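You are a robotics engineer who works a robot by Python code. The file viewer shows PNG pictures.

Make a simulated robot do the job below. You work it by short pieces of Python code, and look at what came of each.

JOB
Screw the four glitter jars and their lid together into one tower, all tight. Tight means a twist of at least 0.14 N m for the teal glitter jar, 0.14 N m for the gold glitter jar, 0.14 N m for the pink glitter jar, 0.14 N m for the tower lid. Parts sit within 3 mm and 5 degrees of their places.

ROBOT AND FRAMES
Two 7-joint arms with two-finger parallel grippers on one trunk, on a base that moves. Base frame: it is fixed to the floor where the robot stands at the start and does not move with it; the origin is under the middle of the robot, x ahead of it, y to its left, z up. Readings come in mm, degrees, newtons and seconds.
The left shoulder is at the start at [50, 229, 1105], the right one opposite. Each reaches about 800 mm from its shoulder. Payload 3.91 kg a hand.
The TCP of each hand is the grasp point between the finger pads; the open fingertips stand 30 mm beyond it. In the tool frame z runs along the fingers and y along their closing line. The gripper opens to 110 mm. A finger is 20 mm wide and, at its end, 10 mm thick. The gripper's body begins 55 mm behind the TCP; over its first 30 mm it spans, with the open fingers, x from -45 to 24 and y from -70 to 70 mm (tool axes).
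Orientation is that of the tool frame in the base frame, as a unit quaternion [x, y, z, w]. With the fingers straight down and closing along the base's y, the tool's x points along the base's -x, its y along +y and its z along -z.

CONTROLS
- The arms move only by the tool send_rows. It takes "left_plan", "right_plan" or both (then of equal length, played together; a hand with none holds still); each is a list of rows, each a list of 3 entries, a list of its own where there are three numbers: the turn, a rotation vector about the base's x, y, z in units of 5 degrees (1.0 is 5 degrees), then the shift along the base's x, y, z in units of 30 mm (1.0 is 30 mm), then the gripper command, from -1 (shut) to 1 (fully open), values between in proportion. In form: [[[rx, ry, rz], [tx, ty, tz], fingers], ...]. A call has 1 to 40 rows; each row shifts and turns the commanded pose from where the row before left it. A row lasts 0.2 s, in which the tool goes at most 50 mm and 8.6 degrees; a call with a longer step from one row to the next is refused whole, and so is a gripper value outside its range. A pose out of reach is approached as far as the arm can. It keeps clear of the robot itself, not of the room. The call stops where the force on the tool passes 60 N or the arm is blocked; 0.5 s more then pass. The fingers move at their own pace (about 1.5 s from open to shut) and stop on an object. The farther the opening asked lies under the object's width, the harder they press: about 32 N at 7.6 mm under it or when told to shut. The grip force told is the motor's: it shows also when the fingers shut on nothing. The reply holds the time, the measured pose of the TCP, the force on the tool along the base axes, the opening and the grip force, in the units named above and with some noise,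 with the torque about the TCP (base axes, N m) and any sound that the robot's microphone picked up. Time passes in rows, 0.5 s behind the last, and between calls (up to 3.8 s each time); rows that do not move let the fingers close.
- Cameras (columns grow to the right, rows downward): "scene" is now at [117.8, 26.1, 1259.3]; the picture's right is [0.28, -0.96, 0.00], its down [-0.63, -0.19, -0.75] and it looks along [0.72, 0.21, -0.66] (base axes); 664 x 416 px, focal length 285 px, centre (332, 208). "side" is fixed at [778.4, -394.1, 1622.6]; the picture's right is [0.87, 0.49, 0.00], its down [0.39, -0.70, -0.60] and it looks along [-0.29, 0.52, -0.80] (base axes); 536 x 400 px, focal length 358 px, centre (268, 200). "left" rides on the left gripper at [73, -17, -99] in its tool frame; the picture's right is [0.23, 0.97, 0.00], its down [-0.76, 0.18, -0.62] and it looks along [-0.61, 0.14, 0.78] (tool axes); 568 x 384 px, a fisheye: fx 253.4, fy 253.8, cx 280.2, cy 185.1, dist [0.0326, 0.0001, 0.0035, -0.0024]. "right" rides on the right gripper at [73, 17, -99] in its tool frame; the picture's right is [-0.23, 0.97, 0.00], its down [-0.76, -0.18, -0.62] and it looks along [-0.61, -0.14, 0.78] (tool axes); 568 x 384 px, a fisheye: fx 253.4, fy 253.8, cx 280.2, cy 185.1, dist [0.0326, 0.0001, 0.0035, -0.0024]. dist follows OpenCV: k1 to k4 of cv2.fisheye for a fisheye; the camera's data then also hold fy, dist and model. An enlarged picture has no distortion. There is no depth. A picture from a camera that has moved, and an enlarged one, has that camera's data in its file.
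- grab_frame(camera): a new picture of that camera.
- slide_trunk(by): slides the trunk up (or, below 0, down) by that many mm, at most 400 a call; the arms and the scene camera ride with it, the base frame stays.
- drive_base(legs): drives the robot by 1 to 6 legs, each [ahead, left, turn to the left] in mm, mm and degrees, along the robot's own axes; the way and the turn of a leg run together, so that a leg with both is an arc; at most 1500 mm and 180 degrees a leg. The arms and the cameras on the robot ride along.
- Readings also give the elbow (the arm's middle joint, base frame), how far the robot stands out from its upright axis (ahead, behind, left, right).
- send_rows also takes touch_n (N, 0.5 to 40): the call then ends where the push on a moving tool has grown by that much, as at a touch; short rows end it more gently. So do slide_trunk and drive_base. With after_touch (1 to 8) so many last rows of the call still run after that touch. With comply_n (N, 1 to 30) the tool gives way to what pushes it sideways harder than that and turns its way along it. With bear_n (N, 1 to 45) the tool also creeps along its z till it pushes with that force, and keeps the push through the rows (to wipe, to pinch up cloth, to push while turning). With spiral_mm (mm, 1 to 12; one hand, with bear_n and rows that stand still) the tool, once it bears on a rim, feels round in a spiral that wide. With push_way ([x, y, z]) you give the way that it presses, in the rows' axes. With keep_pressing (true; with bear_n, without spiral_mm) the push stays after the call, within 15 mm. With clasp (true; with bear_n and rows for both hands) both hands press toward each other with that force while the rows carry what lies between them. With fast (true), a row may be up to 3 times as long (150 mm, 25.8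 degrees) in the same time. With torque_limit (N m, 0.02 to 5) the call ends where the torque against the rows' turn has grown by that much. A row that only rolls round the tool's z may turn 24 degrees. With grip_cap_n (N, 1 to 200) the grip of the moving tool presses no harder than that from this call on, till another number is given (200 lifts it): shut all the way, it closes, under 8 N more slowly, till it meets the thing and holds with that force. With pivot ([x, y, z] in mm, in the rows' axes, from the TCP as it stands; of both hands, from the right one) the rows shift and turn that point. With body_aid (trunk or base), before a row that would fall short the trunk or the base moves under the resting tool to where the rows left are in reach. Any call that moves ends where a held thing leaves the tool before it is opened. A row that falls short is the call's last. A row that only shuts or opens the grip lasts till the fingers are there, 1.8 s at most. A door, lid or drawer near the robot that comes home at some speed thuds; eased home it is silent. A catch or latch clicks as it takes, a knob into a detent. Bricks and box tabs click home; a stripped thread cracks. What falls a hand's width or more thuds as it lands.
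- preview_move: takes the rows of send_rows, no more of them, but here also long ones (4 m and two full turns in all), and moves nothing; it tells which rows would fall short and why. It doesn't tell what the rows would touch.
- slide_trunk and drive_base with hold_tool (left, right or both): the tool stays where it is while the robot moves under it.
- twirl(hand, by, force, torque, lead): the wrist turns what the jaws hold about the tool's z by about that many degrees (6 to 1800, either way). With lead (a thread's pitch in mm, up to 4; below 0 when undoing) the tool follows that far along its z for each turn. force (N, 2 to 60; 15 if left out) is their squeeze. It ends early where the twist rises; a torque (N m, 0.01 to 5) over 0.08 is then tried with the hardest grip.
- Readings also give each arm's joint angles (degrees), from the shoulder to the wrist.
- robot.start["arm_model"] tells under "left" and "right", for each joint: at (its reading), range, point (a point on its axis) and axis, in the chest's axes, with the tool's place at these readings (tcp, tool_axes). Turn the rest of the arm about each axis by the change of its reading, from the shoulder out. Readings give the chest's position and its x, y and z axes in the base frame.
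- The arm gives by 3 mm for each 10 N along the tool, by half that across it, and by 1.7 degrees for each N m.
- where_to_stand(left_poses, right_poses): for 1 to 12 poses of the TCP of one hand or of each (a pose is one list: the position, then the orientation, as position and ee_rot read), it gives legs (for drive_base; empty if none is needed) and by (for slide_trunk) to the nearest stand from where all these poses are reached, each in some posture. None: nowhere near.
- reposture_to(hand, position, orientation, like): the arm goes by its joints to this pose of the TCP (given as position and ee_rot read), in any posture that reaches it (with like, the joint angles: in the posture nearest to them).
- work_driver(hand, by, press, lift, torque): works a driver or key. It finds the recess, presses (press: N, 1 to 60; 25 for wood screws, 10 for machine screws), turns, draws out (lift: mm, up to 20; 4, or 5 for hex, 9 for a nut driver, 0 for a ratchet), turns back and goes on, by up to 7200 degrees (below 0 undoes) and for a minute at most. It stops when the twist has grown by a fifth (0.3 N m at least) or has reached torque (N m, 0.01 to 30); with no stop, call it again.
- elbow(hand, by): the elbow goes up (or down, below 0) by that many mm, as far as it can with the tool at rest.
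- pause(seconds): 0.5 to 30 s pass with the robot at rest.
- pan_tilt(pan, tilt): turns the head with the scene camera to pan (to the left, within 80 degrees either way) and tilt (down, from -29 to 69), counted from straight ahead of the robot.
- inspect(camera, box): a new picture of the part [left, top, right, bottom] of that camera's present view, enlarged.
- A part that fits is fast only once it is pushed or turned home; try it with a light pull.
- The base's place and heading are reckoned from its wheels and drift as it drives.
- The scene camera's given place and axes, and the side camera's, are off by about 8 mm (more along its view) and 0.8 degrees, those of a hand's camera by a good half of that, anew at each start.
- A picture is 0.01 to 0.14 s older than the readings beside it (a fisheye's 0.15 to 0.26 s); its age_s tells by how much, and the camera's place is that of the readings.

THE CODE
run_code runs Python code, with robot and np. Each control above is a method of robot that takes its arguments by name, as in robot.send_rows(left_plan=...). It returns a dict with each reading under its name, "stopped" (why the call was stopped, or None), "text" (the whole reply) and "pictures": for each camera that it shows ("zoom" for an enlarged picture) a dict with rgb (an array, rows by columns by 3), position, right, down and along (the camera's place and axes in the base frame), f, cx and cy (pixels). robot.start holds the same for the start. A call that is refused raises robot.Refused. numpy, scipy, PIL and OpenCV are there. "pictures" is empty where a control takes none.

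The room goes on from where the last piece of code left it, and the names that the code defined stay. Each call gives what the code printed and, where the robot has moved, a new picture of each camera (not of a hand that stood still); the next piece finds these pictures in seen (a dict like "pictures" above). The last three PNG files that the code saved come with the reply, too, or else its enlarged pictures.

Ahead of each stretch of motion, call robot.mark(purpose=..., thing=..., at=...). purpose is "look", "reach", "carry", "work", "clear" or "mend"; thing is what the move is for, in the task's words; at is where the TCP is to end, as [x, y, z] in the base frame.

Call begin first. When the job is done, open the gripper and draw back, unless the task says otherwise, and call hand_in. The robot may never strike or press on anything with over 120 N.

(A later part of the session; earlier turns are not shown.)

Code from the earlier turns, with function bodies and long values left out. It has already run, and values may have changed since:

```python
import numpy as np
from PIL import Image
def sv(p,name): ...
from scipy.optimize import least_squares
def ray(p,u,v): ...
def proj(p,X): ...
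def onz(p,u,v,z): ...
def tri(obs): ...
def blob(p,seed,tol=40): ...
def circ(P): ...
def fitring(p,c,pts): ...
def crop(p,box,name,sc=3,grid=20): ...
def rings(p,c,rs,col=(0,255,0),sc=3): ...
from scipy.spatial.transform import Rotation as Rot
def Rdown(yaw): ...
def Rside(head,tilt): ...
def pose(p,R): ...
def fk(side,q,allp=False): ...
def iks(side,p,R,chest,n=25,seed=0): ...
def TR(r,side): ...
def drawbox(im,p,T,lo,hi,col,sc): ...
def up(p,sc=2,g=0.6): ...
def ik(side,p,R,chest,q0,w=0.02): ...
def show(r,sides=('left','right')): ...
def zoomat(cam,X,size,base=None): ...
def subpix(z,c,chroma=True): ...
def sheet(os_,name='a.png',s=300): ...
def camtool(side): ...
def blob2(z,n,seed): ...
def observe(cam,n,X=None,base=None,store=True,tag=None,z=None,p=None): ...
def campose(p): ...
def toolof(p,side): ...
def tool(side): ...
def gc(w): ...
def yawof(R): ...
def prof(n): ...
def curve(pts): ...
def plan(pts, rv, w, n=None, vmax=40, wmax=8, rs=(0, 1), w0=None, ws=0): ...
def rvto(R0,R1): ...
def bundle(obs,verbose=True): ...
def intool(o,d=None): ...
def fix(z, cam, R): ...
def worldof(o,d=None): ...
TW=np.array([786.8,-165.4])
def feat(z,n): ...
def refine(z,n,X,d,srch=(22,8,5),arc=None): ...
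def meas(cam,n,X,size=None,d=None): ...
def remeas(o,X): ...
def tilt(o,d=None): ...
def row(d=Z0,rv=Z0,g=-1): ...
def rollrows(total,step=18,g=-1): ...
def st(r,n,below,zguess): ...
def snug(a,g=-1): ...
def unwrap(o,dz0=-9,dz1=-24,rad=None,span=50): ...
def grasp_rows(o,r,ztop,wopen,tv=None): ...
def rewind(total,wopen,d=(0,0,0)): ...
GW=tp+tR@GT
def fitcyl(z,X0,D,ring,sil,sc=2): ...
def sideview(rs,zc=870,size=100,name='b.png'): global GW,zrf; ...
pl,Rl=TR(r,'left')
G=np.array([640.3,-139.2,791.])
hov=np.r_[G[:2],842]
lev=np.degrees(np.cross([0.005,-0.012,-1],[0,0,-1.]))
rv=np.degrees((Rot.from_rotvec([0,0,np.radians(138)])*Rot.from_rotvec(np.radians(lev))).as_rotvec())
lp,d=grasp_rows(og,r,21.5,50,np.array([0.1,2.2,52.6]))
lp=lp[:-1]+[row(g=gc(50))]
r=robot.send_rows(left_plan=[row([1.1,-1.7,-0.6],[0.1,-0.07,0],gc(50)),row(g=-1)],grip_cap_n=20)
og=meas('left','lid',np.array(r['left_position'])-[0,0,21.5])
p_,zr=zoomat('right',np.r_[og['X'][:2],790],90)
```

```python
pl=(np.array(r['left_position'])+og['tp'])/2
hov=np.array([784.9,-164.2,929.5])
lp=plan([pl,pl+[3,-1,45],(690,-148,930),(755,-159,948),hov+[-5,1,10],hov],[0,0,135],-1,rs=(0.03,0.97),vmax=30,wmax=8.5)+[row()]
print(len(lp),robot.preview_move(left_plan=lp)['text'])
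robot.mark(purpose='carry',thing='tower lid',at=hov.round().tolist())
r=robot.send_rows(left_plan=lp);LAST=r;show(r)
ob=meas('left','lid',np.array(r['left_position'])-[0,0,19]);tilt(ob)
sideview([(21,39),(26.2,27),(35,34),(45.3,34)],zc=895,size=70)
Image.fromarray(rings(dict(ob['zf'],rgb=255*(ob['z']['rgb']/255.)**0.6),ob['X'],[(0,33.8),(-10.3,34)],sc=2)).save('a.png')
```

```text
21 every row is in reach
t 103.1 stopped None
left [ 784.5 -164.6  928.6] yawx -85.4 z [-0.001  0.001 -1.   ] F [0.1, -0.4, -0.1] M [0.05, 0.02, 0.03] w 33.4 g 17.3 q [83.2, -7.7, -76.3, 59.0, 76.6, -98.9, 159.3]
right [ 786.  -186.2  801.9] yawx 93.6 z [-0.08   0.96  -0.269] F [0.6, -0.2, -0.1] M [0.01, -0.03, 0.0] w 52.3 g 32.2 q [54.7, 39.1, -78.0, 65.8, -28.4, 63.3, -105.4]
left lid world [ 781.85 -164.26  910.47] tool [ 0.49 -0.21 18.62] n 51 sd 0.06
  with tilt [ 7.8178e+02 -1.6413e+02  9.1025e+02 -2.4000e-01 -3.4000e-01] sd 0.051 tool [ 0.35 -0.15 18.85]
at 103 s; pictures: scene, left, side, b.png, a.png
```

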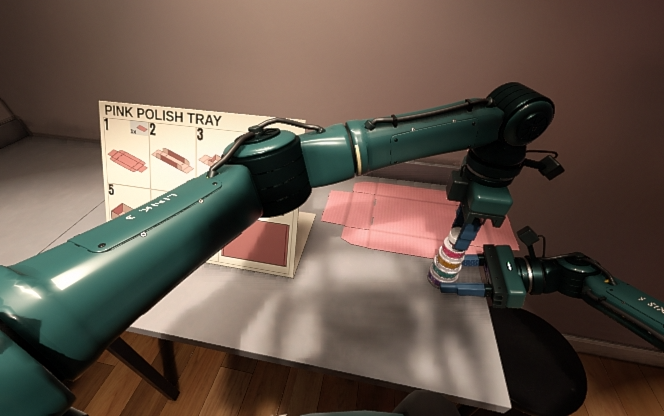

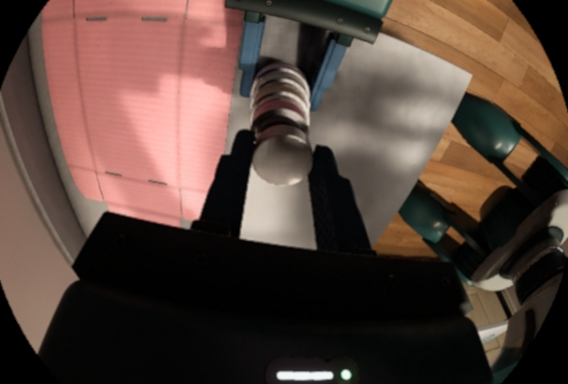

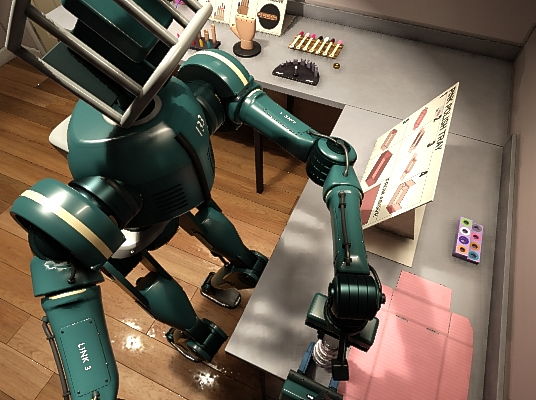

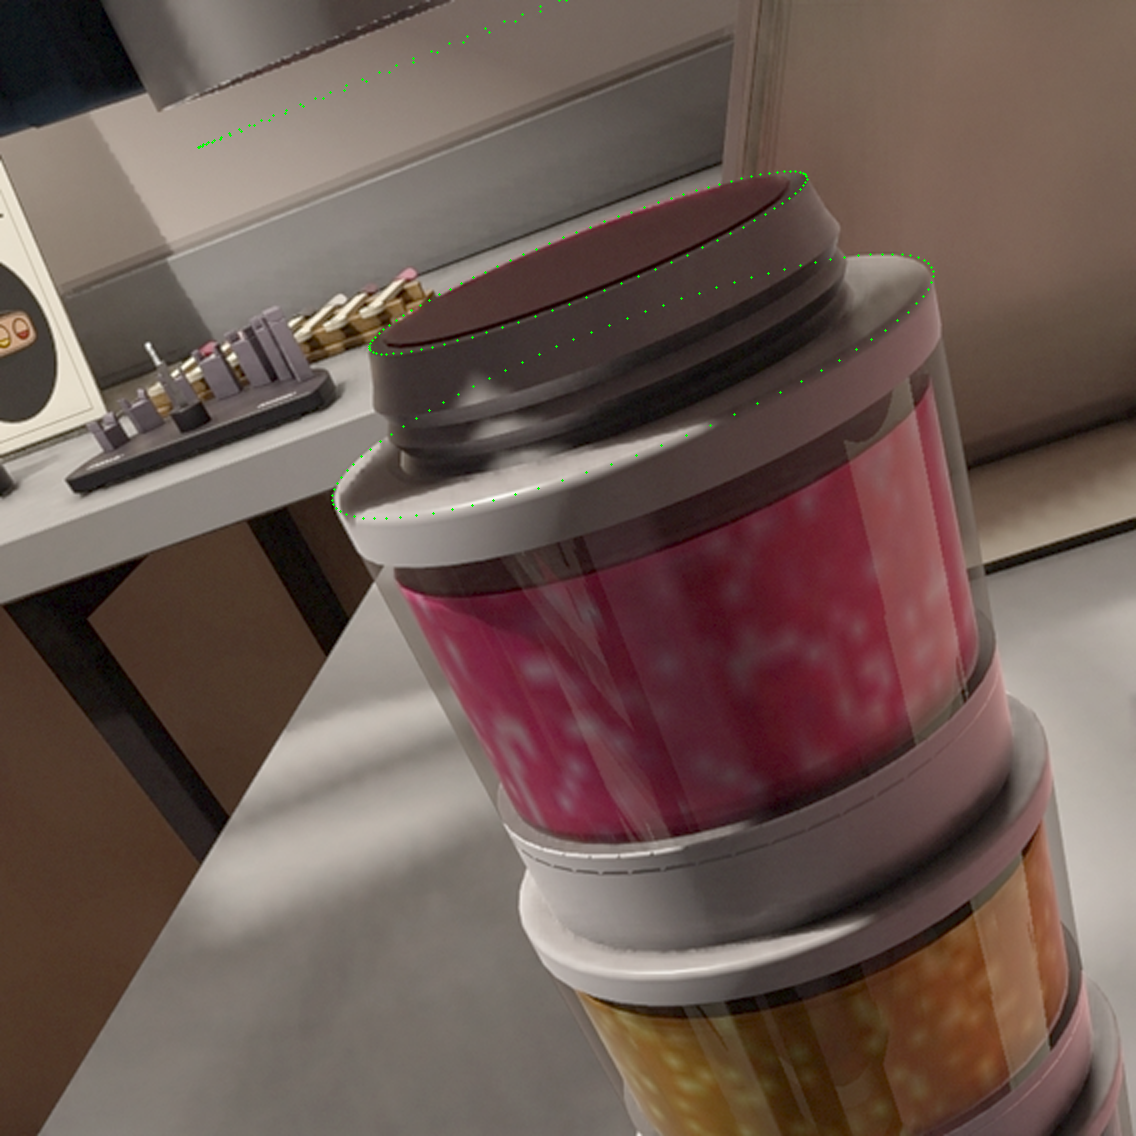

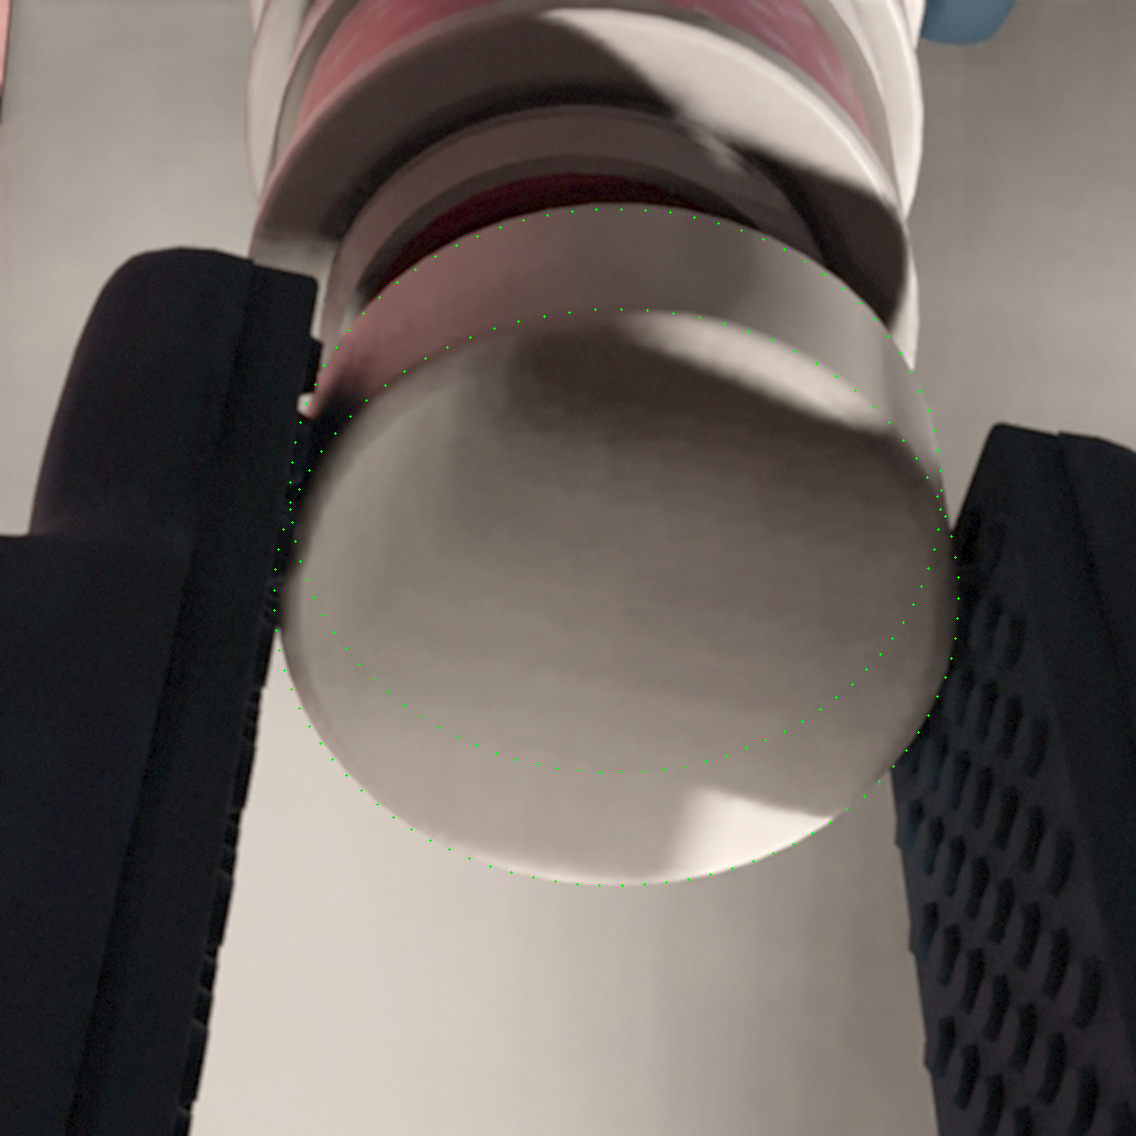

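```python
pr_=robot.grab_frame(camera='right')['pictures']['right'];print(proj(pr_,GW+[0,0,37]))
zr=robot.inspect(camera='right',box=[170,0,330,100])['pictures']['zoom'];zrf=fix(zr,'right',campose(pr_)[1])
Image.fromarray(rings(dict(zrf,rgb=255*(zr['rgb']/255.)**0.6),GW,[(21,39),(26.2,27),(36.5,34)],sc=2)).save('b.png')
# left camera: arcs of the pink jar's shoulder and disc
zl=ob['zf']
def fitarcs(z,X0,arcs,sc=2):
    def f(X):
        out=[];t=np.linspace(0,2*np.pi,1440)
        for dz,D,pts in arcs:
            E=proj(z,X+np.c_[np.cos(t)*D/2,np.sin(t)*D/2,0*t+dz]);k=np.linalg.norm(X-z['position'])/z['f']
            out+=[np.linalg.norm(E-(np.array(p)/sc-.25),axis=1).min()*k for p in pts]
        return np.array(out)
    s=least_squares(f,X0,diff_step=1e-4);print(s.x.round(2),s.fun.round(2));return s.x
Xp=fitarcs(zl,ob['X']+[1.5,0,-21],[(0,24.9,[(372,300),(440,220),(520,181),(590,174),(670,187),(740,218)]),(-5.4,39,[(254,240),(330,120),(440,42),(580,9),(720,42),(830,120),(905,240)])])
print('lid minus pink by left camera',(ob['X']-Xp).round(2))
```

```text
[208.59956859 -49.77595522]
[ 783.26 -162.29  882.91] [0.29 0.05 0.04 0.06 0.18 0.76 0.32 0.24 0.21 0.04 0.24 0.33 0.07]
lid minus pink by left camera [-1.41 -1.97 27.57]
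at 103 s; pictures: b.png
```

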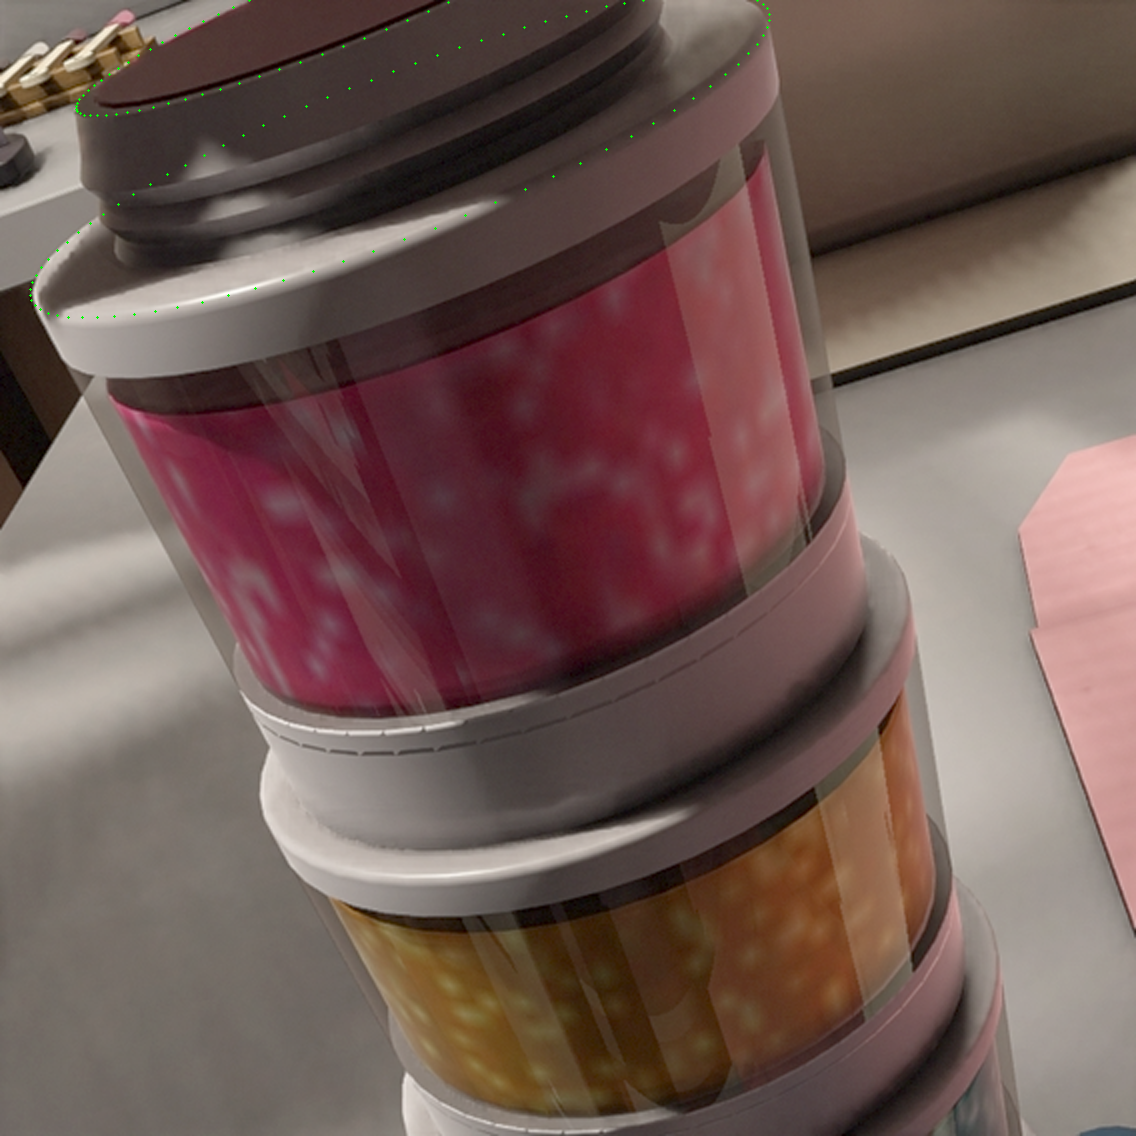

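```python
p_,zr=zoomat('right',np.r_[TW,895],70);zrf=fix(zr,'right',campose(p_)[1])
def ringres(z,X,D,pts,sc=2):
    t=np.linspace(0,2*np.pi,2880);E=proj(z,X+np.c_[np.cos(t)*D/2,np.sin(t)*D/2,0*t]);k=np.linalg.norm(X-z['position'])/z['f']
    return np.array([np.linalg.norm(E-(np.array(p)/sc-.25),axis=1).min()*k for p in pts])
def silres(z,X,D,pts,sc=2):
    pts=np.array(pts,float)/sc-.25;ws=ray(z,pts[:,0],pts[:,1]);h=ws[:,:2]/np.linalg.norm(ws[:,:2],axis=1)[:,None];v=X[:2]-z['position'][:2]
    return np.abs(h[:,0]*v[1]-h[:,1]*v[0])-D/2
PK=GW+[0,0,26.2]
def f(x):
    off=x[:3];Lb=x[3:6];P=Lb-off
    return np.r_[ringres(zrf,PK+off,34,[(162,109),(250,77),(350,39),(440,3)]),silres(zrf,PK+off,34,[(159,106),(104,1)]),
      ringres(zl,Lb,34,[(335,360),(400,281),(500,222),(620,202),(740,223),(840,284),(915,372)]),
      ringres(zl,P,24.9,[(372,300),(440,220),(520,181),(590,174),(670,187)]),ringres(zl,P-[0,0,5.6],39,[(254,240),(330,120),(440,42),(580,9),(720,42),(830,120),(905,240)]),
      (ob['tp'][2]-Lb[2]-30.3)*0.5]
s=least_squares(f,np.r_[-1.4,0,10.8,ob['X']-[0,0,11]],x_scale=1,diff_step=None,jac='3-point');print(s.x.round(2),s.fun.round(2))
```

```text
[-1.8600e+00  6.3000e-01  1.0320e+01  7.8180e+02 -1.6351e+02  8.9817e+02] [ 0.07  0.03  0.07  0.08 -0.62 -0.59  0.49  0.28  0.02  0.15  0.23  0.11
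  0.4   0.3   0.24  0.35  0.31  0.43  0.    0.35  0.23  0.01  0.38  0.66
  0.53  0.31]
at 103 s; pictures: 265_zoom.png
```

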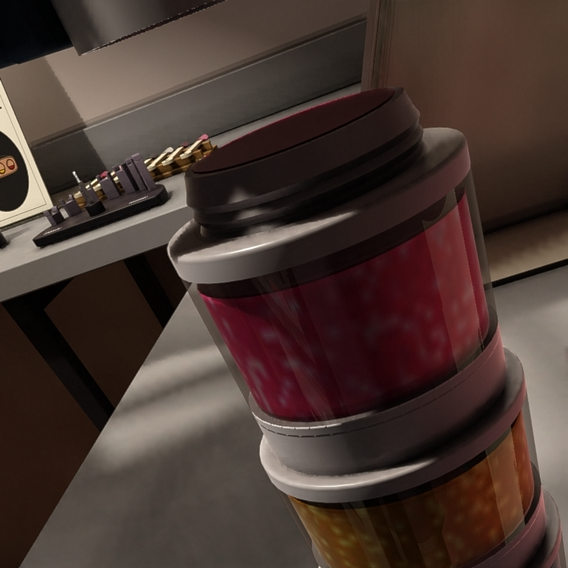

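```python
robot.mark(purpose='carry',thing='tower lid',at=[786,-165,917])
lp=[row([0.9,-0.3,-3]),row([0.6,-0.2,-3]),row([0,0,-2.5])]+[row([0,0,-1.2])]*7
r=robot.send_rows(left_plan=lp,touch_n=4);LAST=r;show(r)
sideview([(21,39),(25.2,34),(35.5,34)],zc=890,size=80)
p2,zl2=zoomat('left',np.r_[TW,893],70);Image.fromarray(up(zl2,2,0.6)).save('a.png')
```

```text
t 105.0 stopped stopped in row 7 (left hand): the force on the tool changed by as much as was asked; the commanded pose now lies on the row's line, as far along as the tool got
left [ 786.  -164.3  919.3] yawx -85.4 z [-0.004 -0.002 -1.   ] F [-2.1, 0.0, 0.5] M [0.03, 0.11, -0.02] w 33.4 g 17.4 q [82.3, -7.8, -76.6, 58.0, 76.1, -98.2, 158.3]
right [ 786.9 -185.5  801.9] yawx 91.7 z [-0.079  0.96  -0.27 ] F [1.7, 1.3, 0.0] M [-0.01, 0.11, 0.0] w 52.3 g 31.8 q [54.8, 39.0, -78.1, 65.6, -28.4, 63.3, -104.9]
at 105 s; pictures: scene, left, side, b.png, a.png
```

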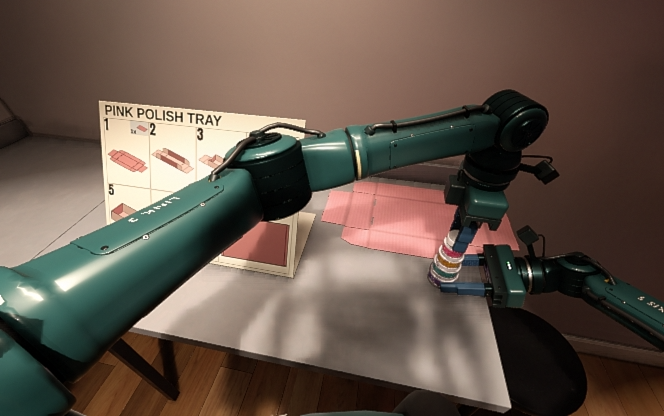

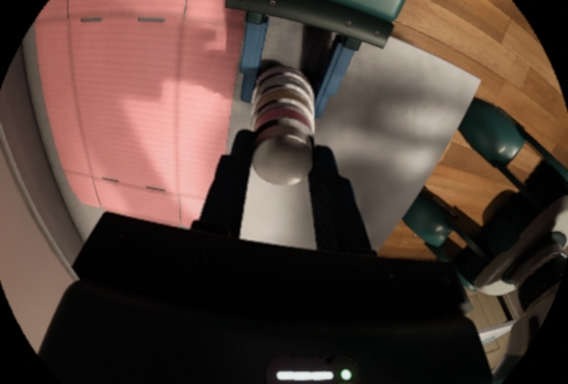

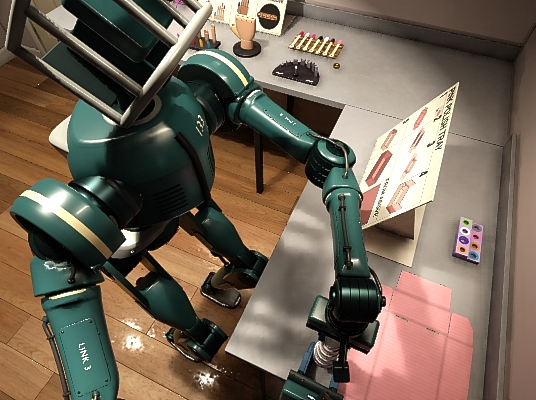

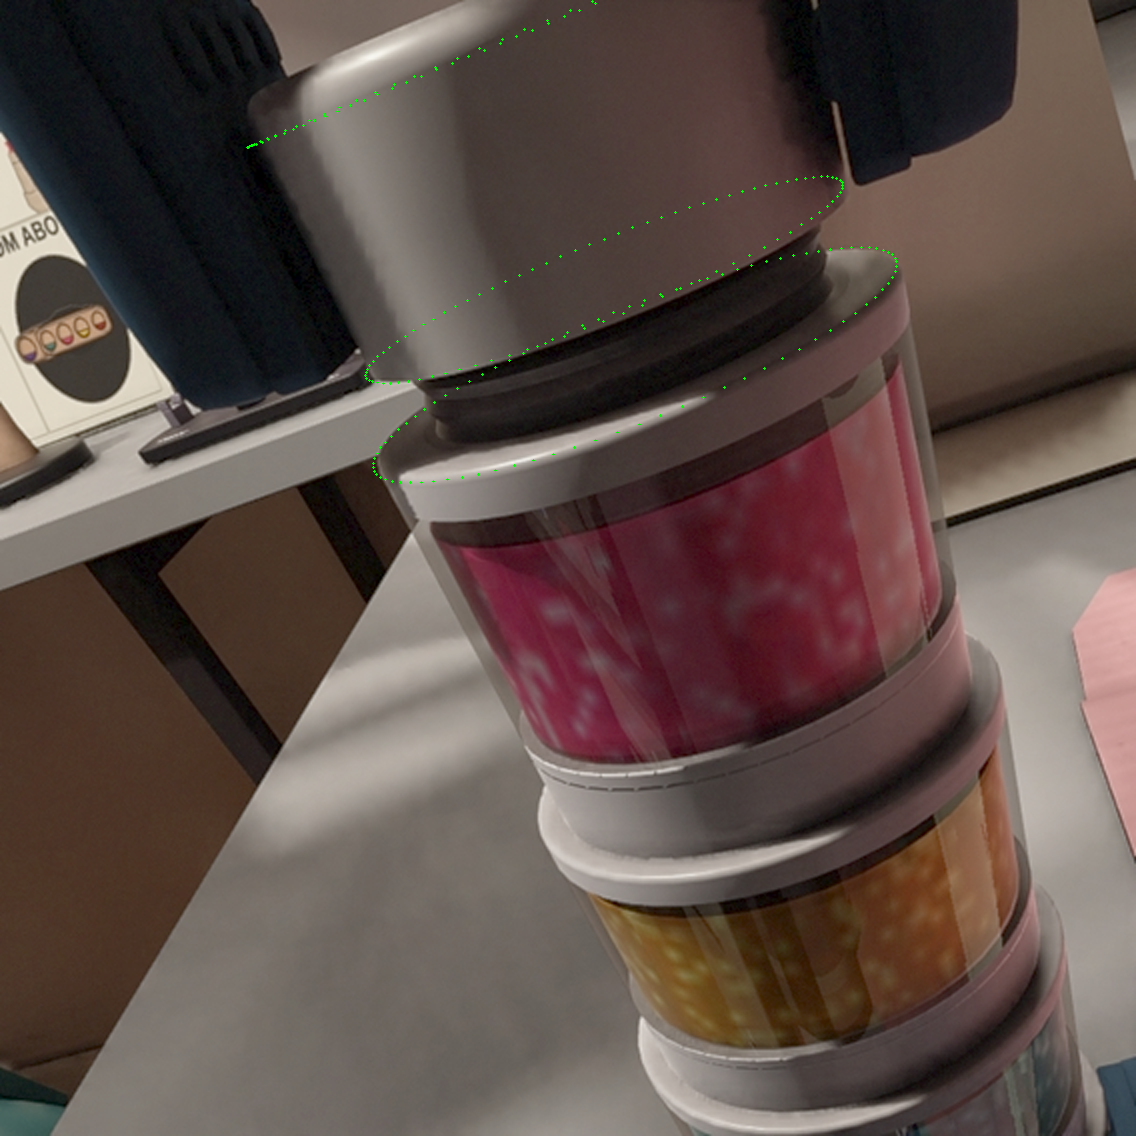

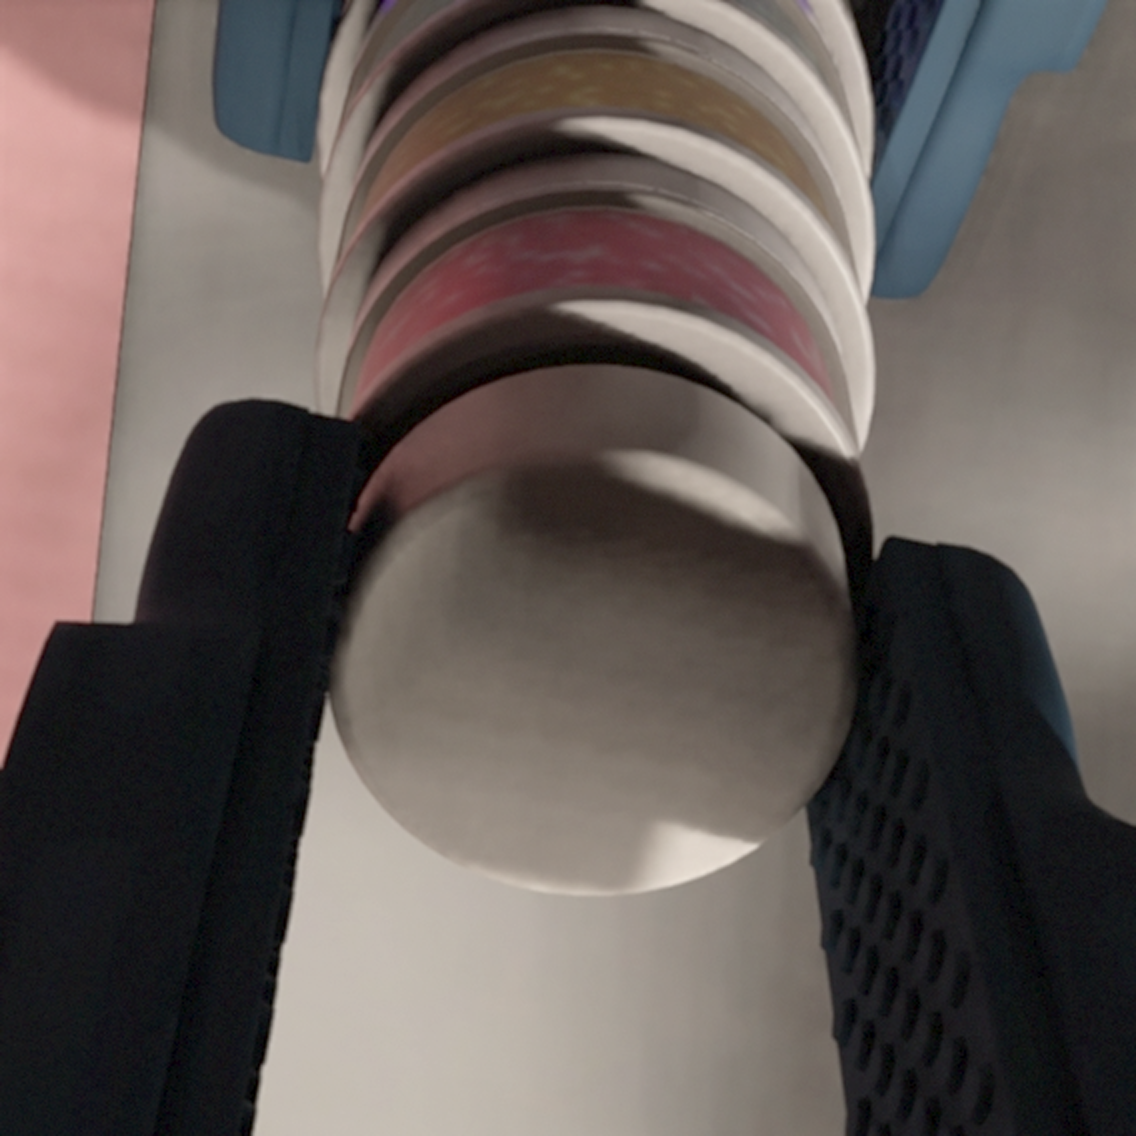

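```python
robot.mark(purpose='work',thing='tower lid',at=[785,-164,916])
lp=rollrows(-320,19);lp[0]=row([-0.5,0,0],[0,0,-8]);lp[-1][0][2]+=(-320/5-sum(q[0][2] for q in lp))
r=robot.send_rows(left_plan=lp,bear_n=4,torque_limit=0.1,pivot=[0,-0.3,0]);LAST=r;show(r)
sideview([(21,39),(23.0,34),(33.3,34)],zc=890,size=80)
```

```text
t 109.0 stopped None
left [ 785.5 -164.2  917.4] yawx -45.4 z [-0.002 -0.006 -1.   ] F [-2.7, 0.2, 4.3] M [-0.11, 0.17, 0.02] w 33.4 g 17.3 q [84.5, -7.2, -81.0, 58.4, 80.4, -95.2, -161.0]
right [ 786.8 -185.6  801.8] yawx 92.3 z [-0.079  0.96  -0.269] F [2.0, 0.2, -0.4] M [0.09, 0.08, -0.07] w 52.3 g 32.0 q [54.7, 39.0, -78.0, 65.6, -28.3, 63.2, -105.2]
at 109 s; pictures: scene, left, side, b.png
```

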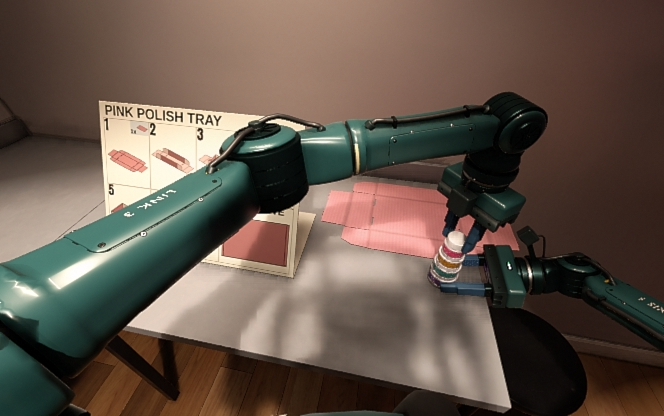

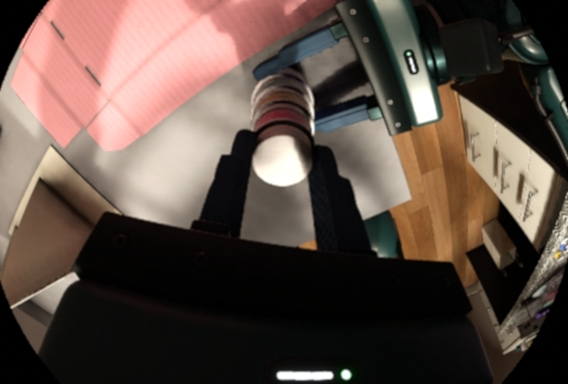

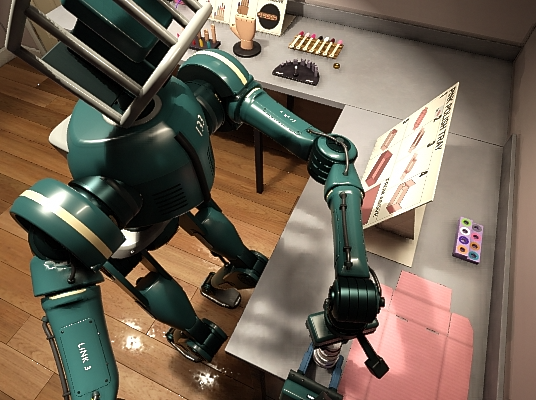

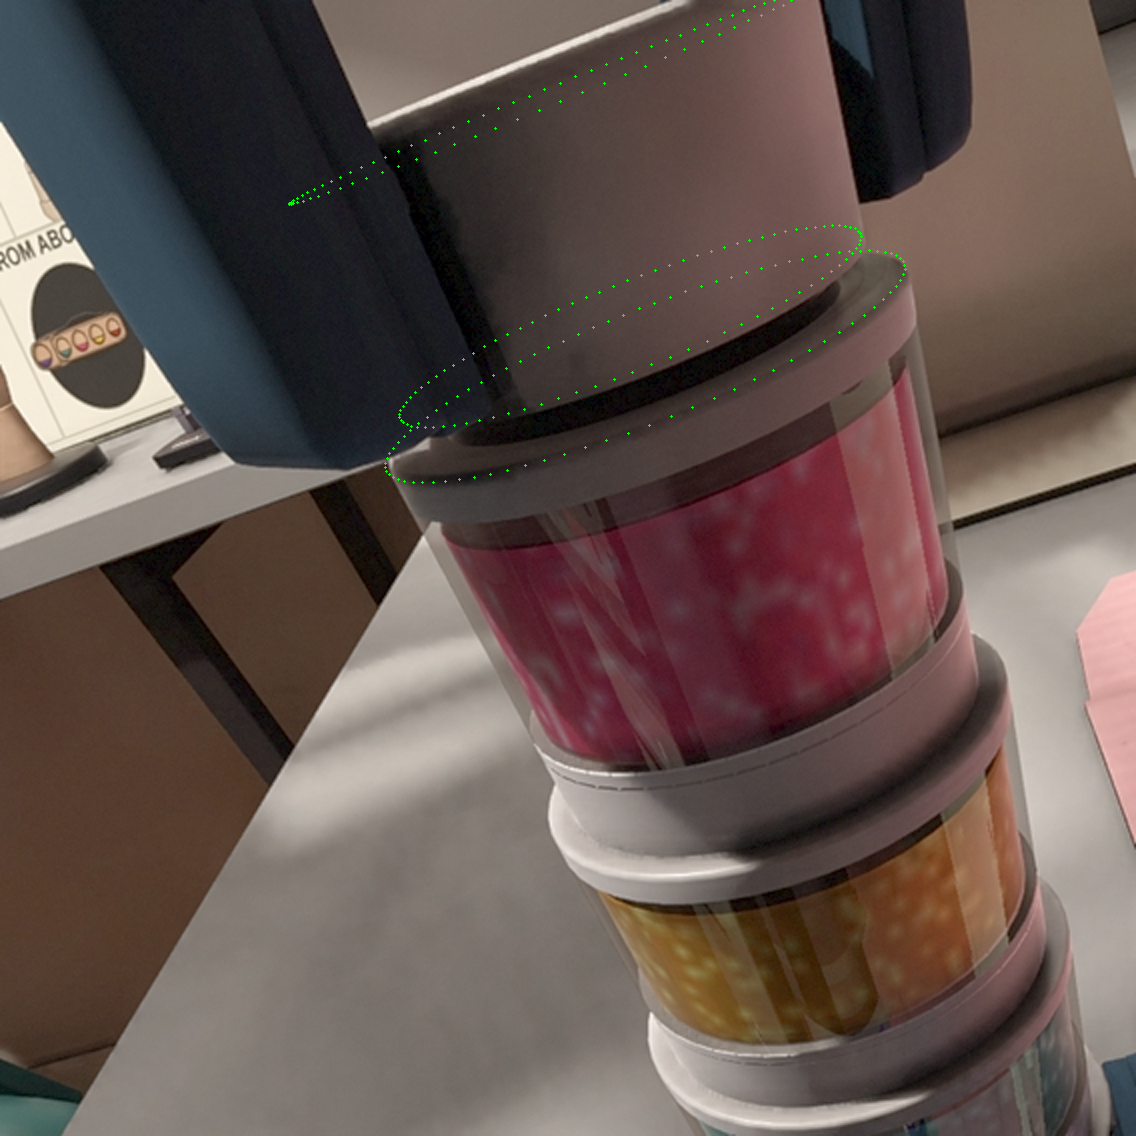

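```python
lp=[row([-0.3,0,1.3],g=gc(45))]+rewind(260,45,(-0.5,0,2.4))
r=robot.send_rows(left_plan=lp);show(r);LAST=r
ob=meas('left','lid',np.array(r['left_position'])-[0,0,21]);tilt(ob)
sideview([(21,39),(23.0,34),(33.3,34)],zc=890,size=80)
Image.fromarray(rings(dict(ob['zf'],rgb=255*(ob['z']['rgb']/255.)**0.6),ob['X'],[(0,33.8),(-10.3,34)],sc=2)).save('a.png')
```

```text
t 113.0 stopped None
left [ 785.  -164.5  919. ] yawx -145.1 z [-0.003  0.003 -1.   ] F [0.0, -0.1, 0.0] M [-0.01, -0.01, -0.02] w 33.7 g 17.6 q [77.2, -9.5, -68.1, 58.1, 66.1, -103.1, 97.0]
right [ 786.9 -185.9  801.9] yawx 92.3 z [-0.079  0.96  -0.269] F [-0.1, -0.6, 0.0] M [0.02, -0.01, 0.0] w 52.3 g 32.4 q [54.6, 38.8, -78.1, 65.3, -28.3, 63.4, -105.4]
left lid world [ 786.32 -163.81  896.96] tool [-0.23  0.12 22.86] n 61 sd 0.12
  with tilt [ 7.8650e+02 -1.6359e+02  8.9650e+02 -7.6000e-01 -1.8000e-01] sd 0.106 tool [-0.5   0.19 23.31]
at 113 s; pictures: scene, left, side, b.png, a.png
```

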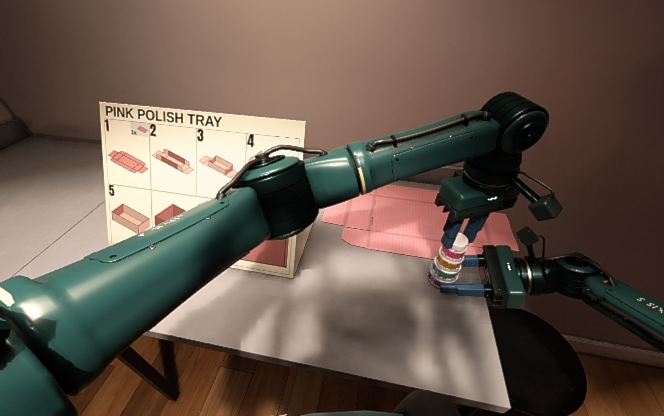

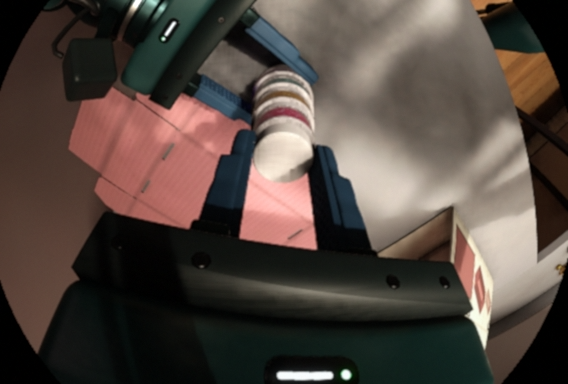

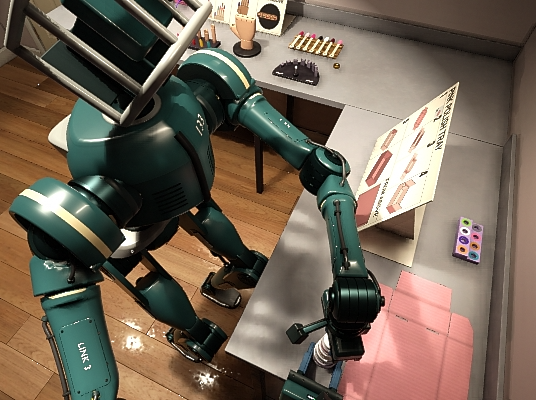

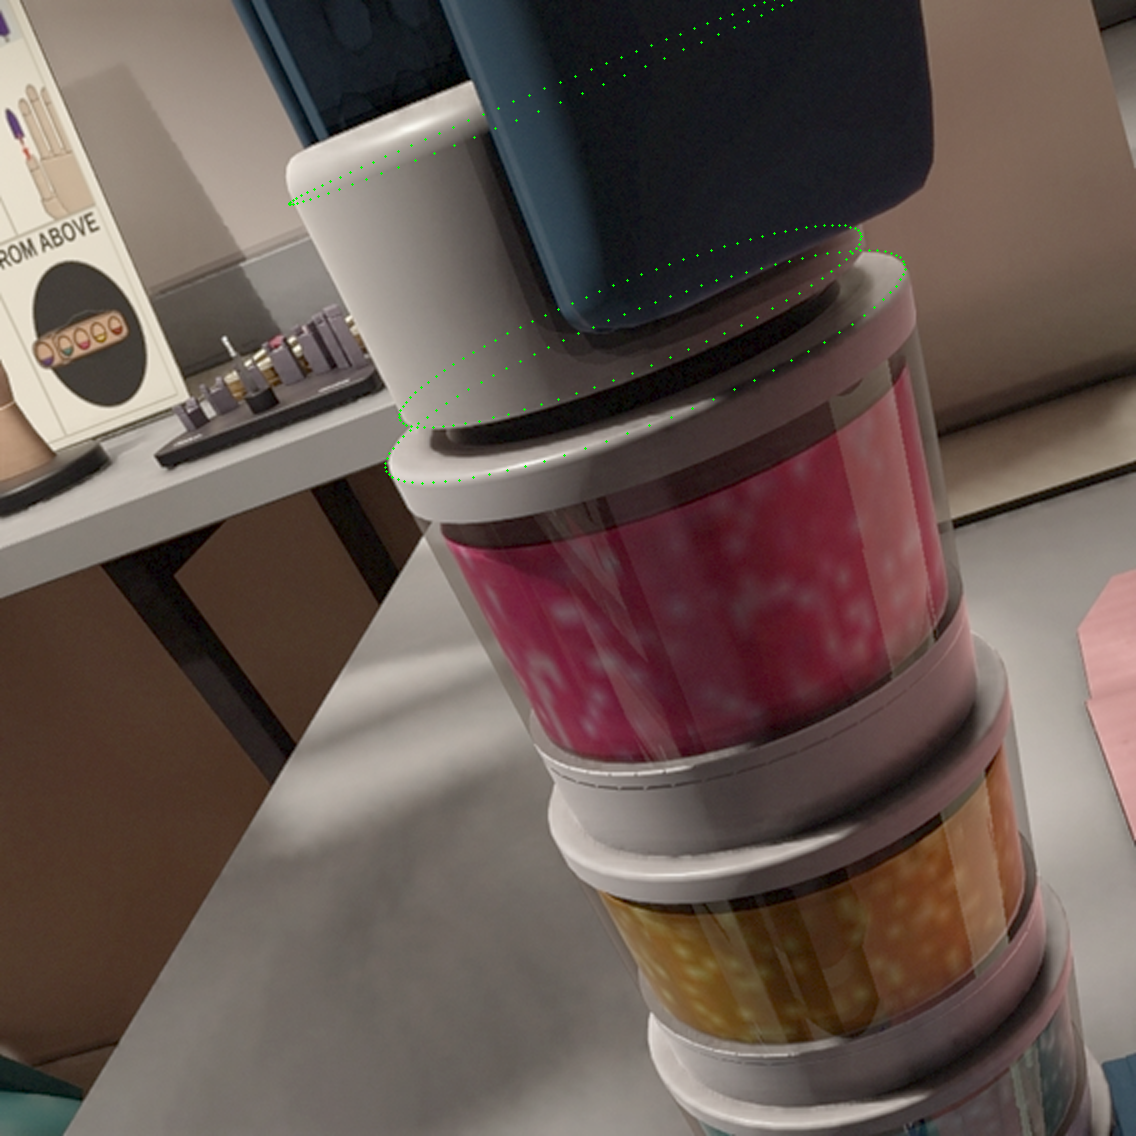

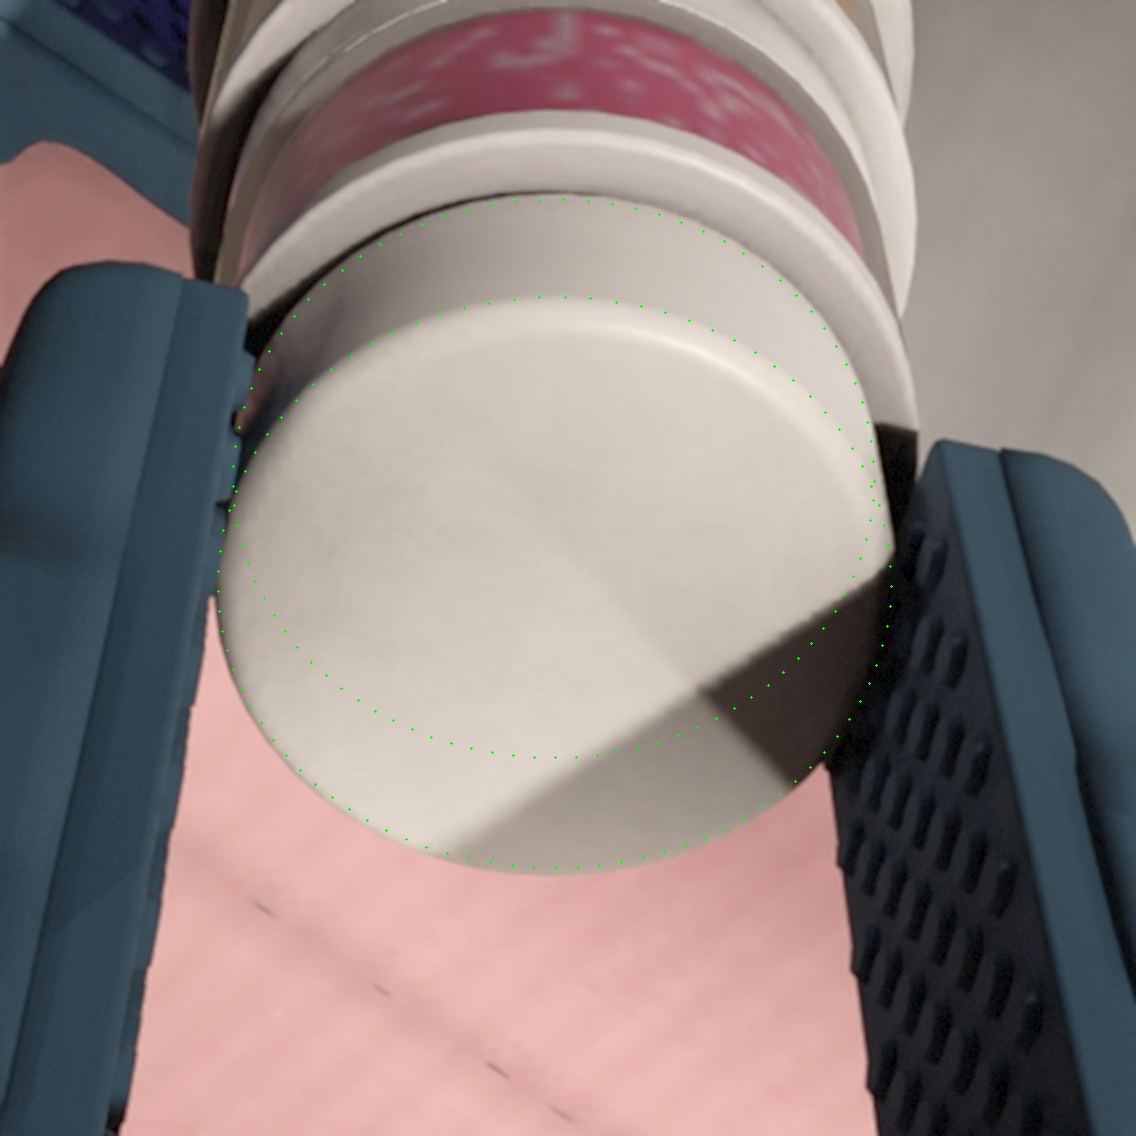

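```python
r=robot.send_rows(left_plan=rollrows(-255,14),bear_n=4,torque_limit=0.1,grip_cap_n=26);show(r);LAST=r
print([l for l in r['text'].split('\n') if not any(l.startswith(k) for k in ('time','left_','right_','trunk','robot x','stands','chest','head'))])
```

```text
t 116.9 stopped stopped in row 18 (left hand): the torque grew by the amount asked; the commanded pose is now the measured one
left [ 785.5 -164.1  917.4] yawx 10.2 z [-0.002 -0.    -1.   ] F [0.1, 0.3, -0.2] M [0.0, 0.02, -0.16] w 32.9 g 25.0 q [81.6, -7.8, -76.3, 58.6, 75.2, -98.1, -105.7]
right [ 786.6 -185.7  801.8] yawx 92.6 z [-0.082  0.96  -0.267] F [0.0, -0.3, -0.6] M [0.05, 0.04, 0.16] w 52.3 g 31.9 q [54.5, 38.8, -78.0, 65.1, -28.3, 63.6, -105.6]
["left joints allow a turn about the tool's z of: [60.0, -290.0]", 'stopped in row 18 (left hand): the torque grew by the amount asked; the commanded pose is now the measured one']
at 117 s; pictures: scene, left, side
```

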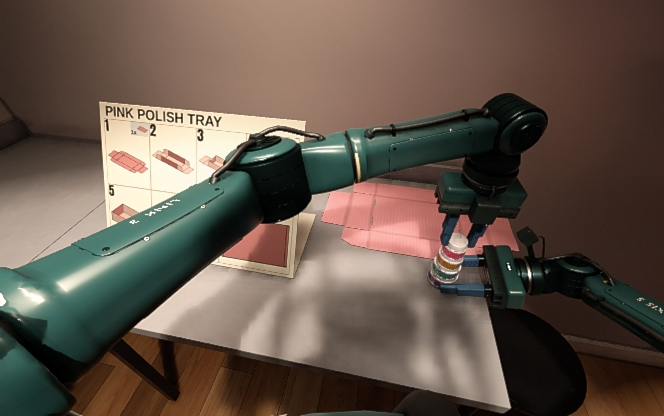

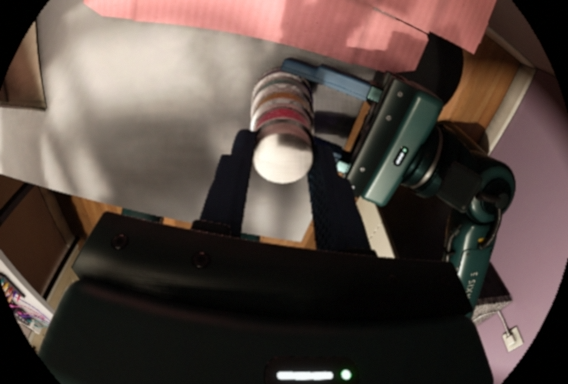

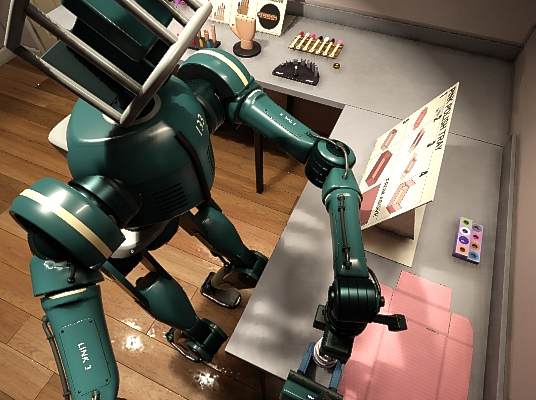

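```python
r=snug(10);LAST=r;show(r)
sideview([(21,39),(21.5,34)],zc=875,size=110)
```

```text
yaw 0.7 q7 -115.4 Mz left 0.23 right about the axis -0.215 F [1.1, -1.3, 0.3] None []
t 117.8 stopped None
left [ 786.8 -163.8  916.7] yawx 0.7 z [-0.002 -0.004 -1.   ] F [1.1, -1.3, 0.3] M [-0.05, -0.02, 0.23] w 32.9 g 24.9 q [81.7, -7.5, -76.5, 58.6, 75.6, -97.8, -115.4]
right [ 786.9 -185.2  801.8] yawx 92.2 z [-0.068  0.961 -0.269] F [0.6, 1.3, 0.0] M [-0.09, -0.03, -0.23] w 52.3 g 32.3 q [54.3, 39.1, -77.9, 66.0, -28.3, 62.4, -105.4]
at 118 s; pictures: scene, left, side, b.png
```

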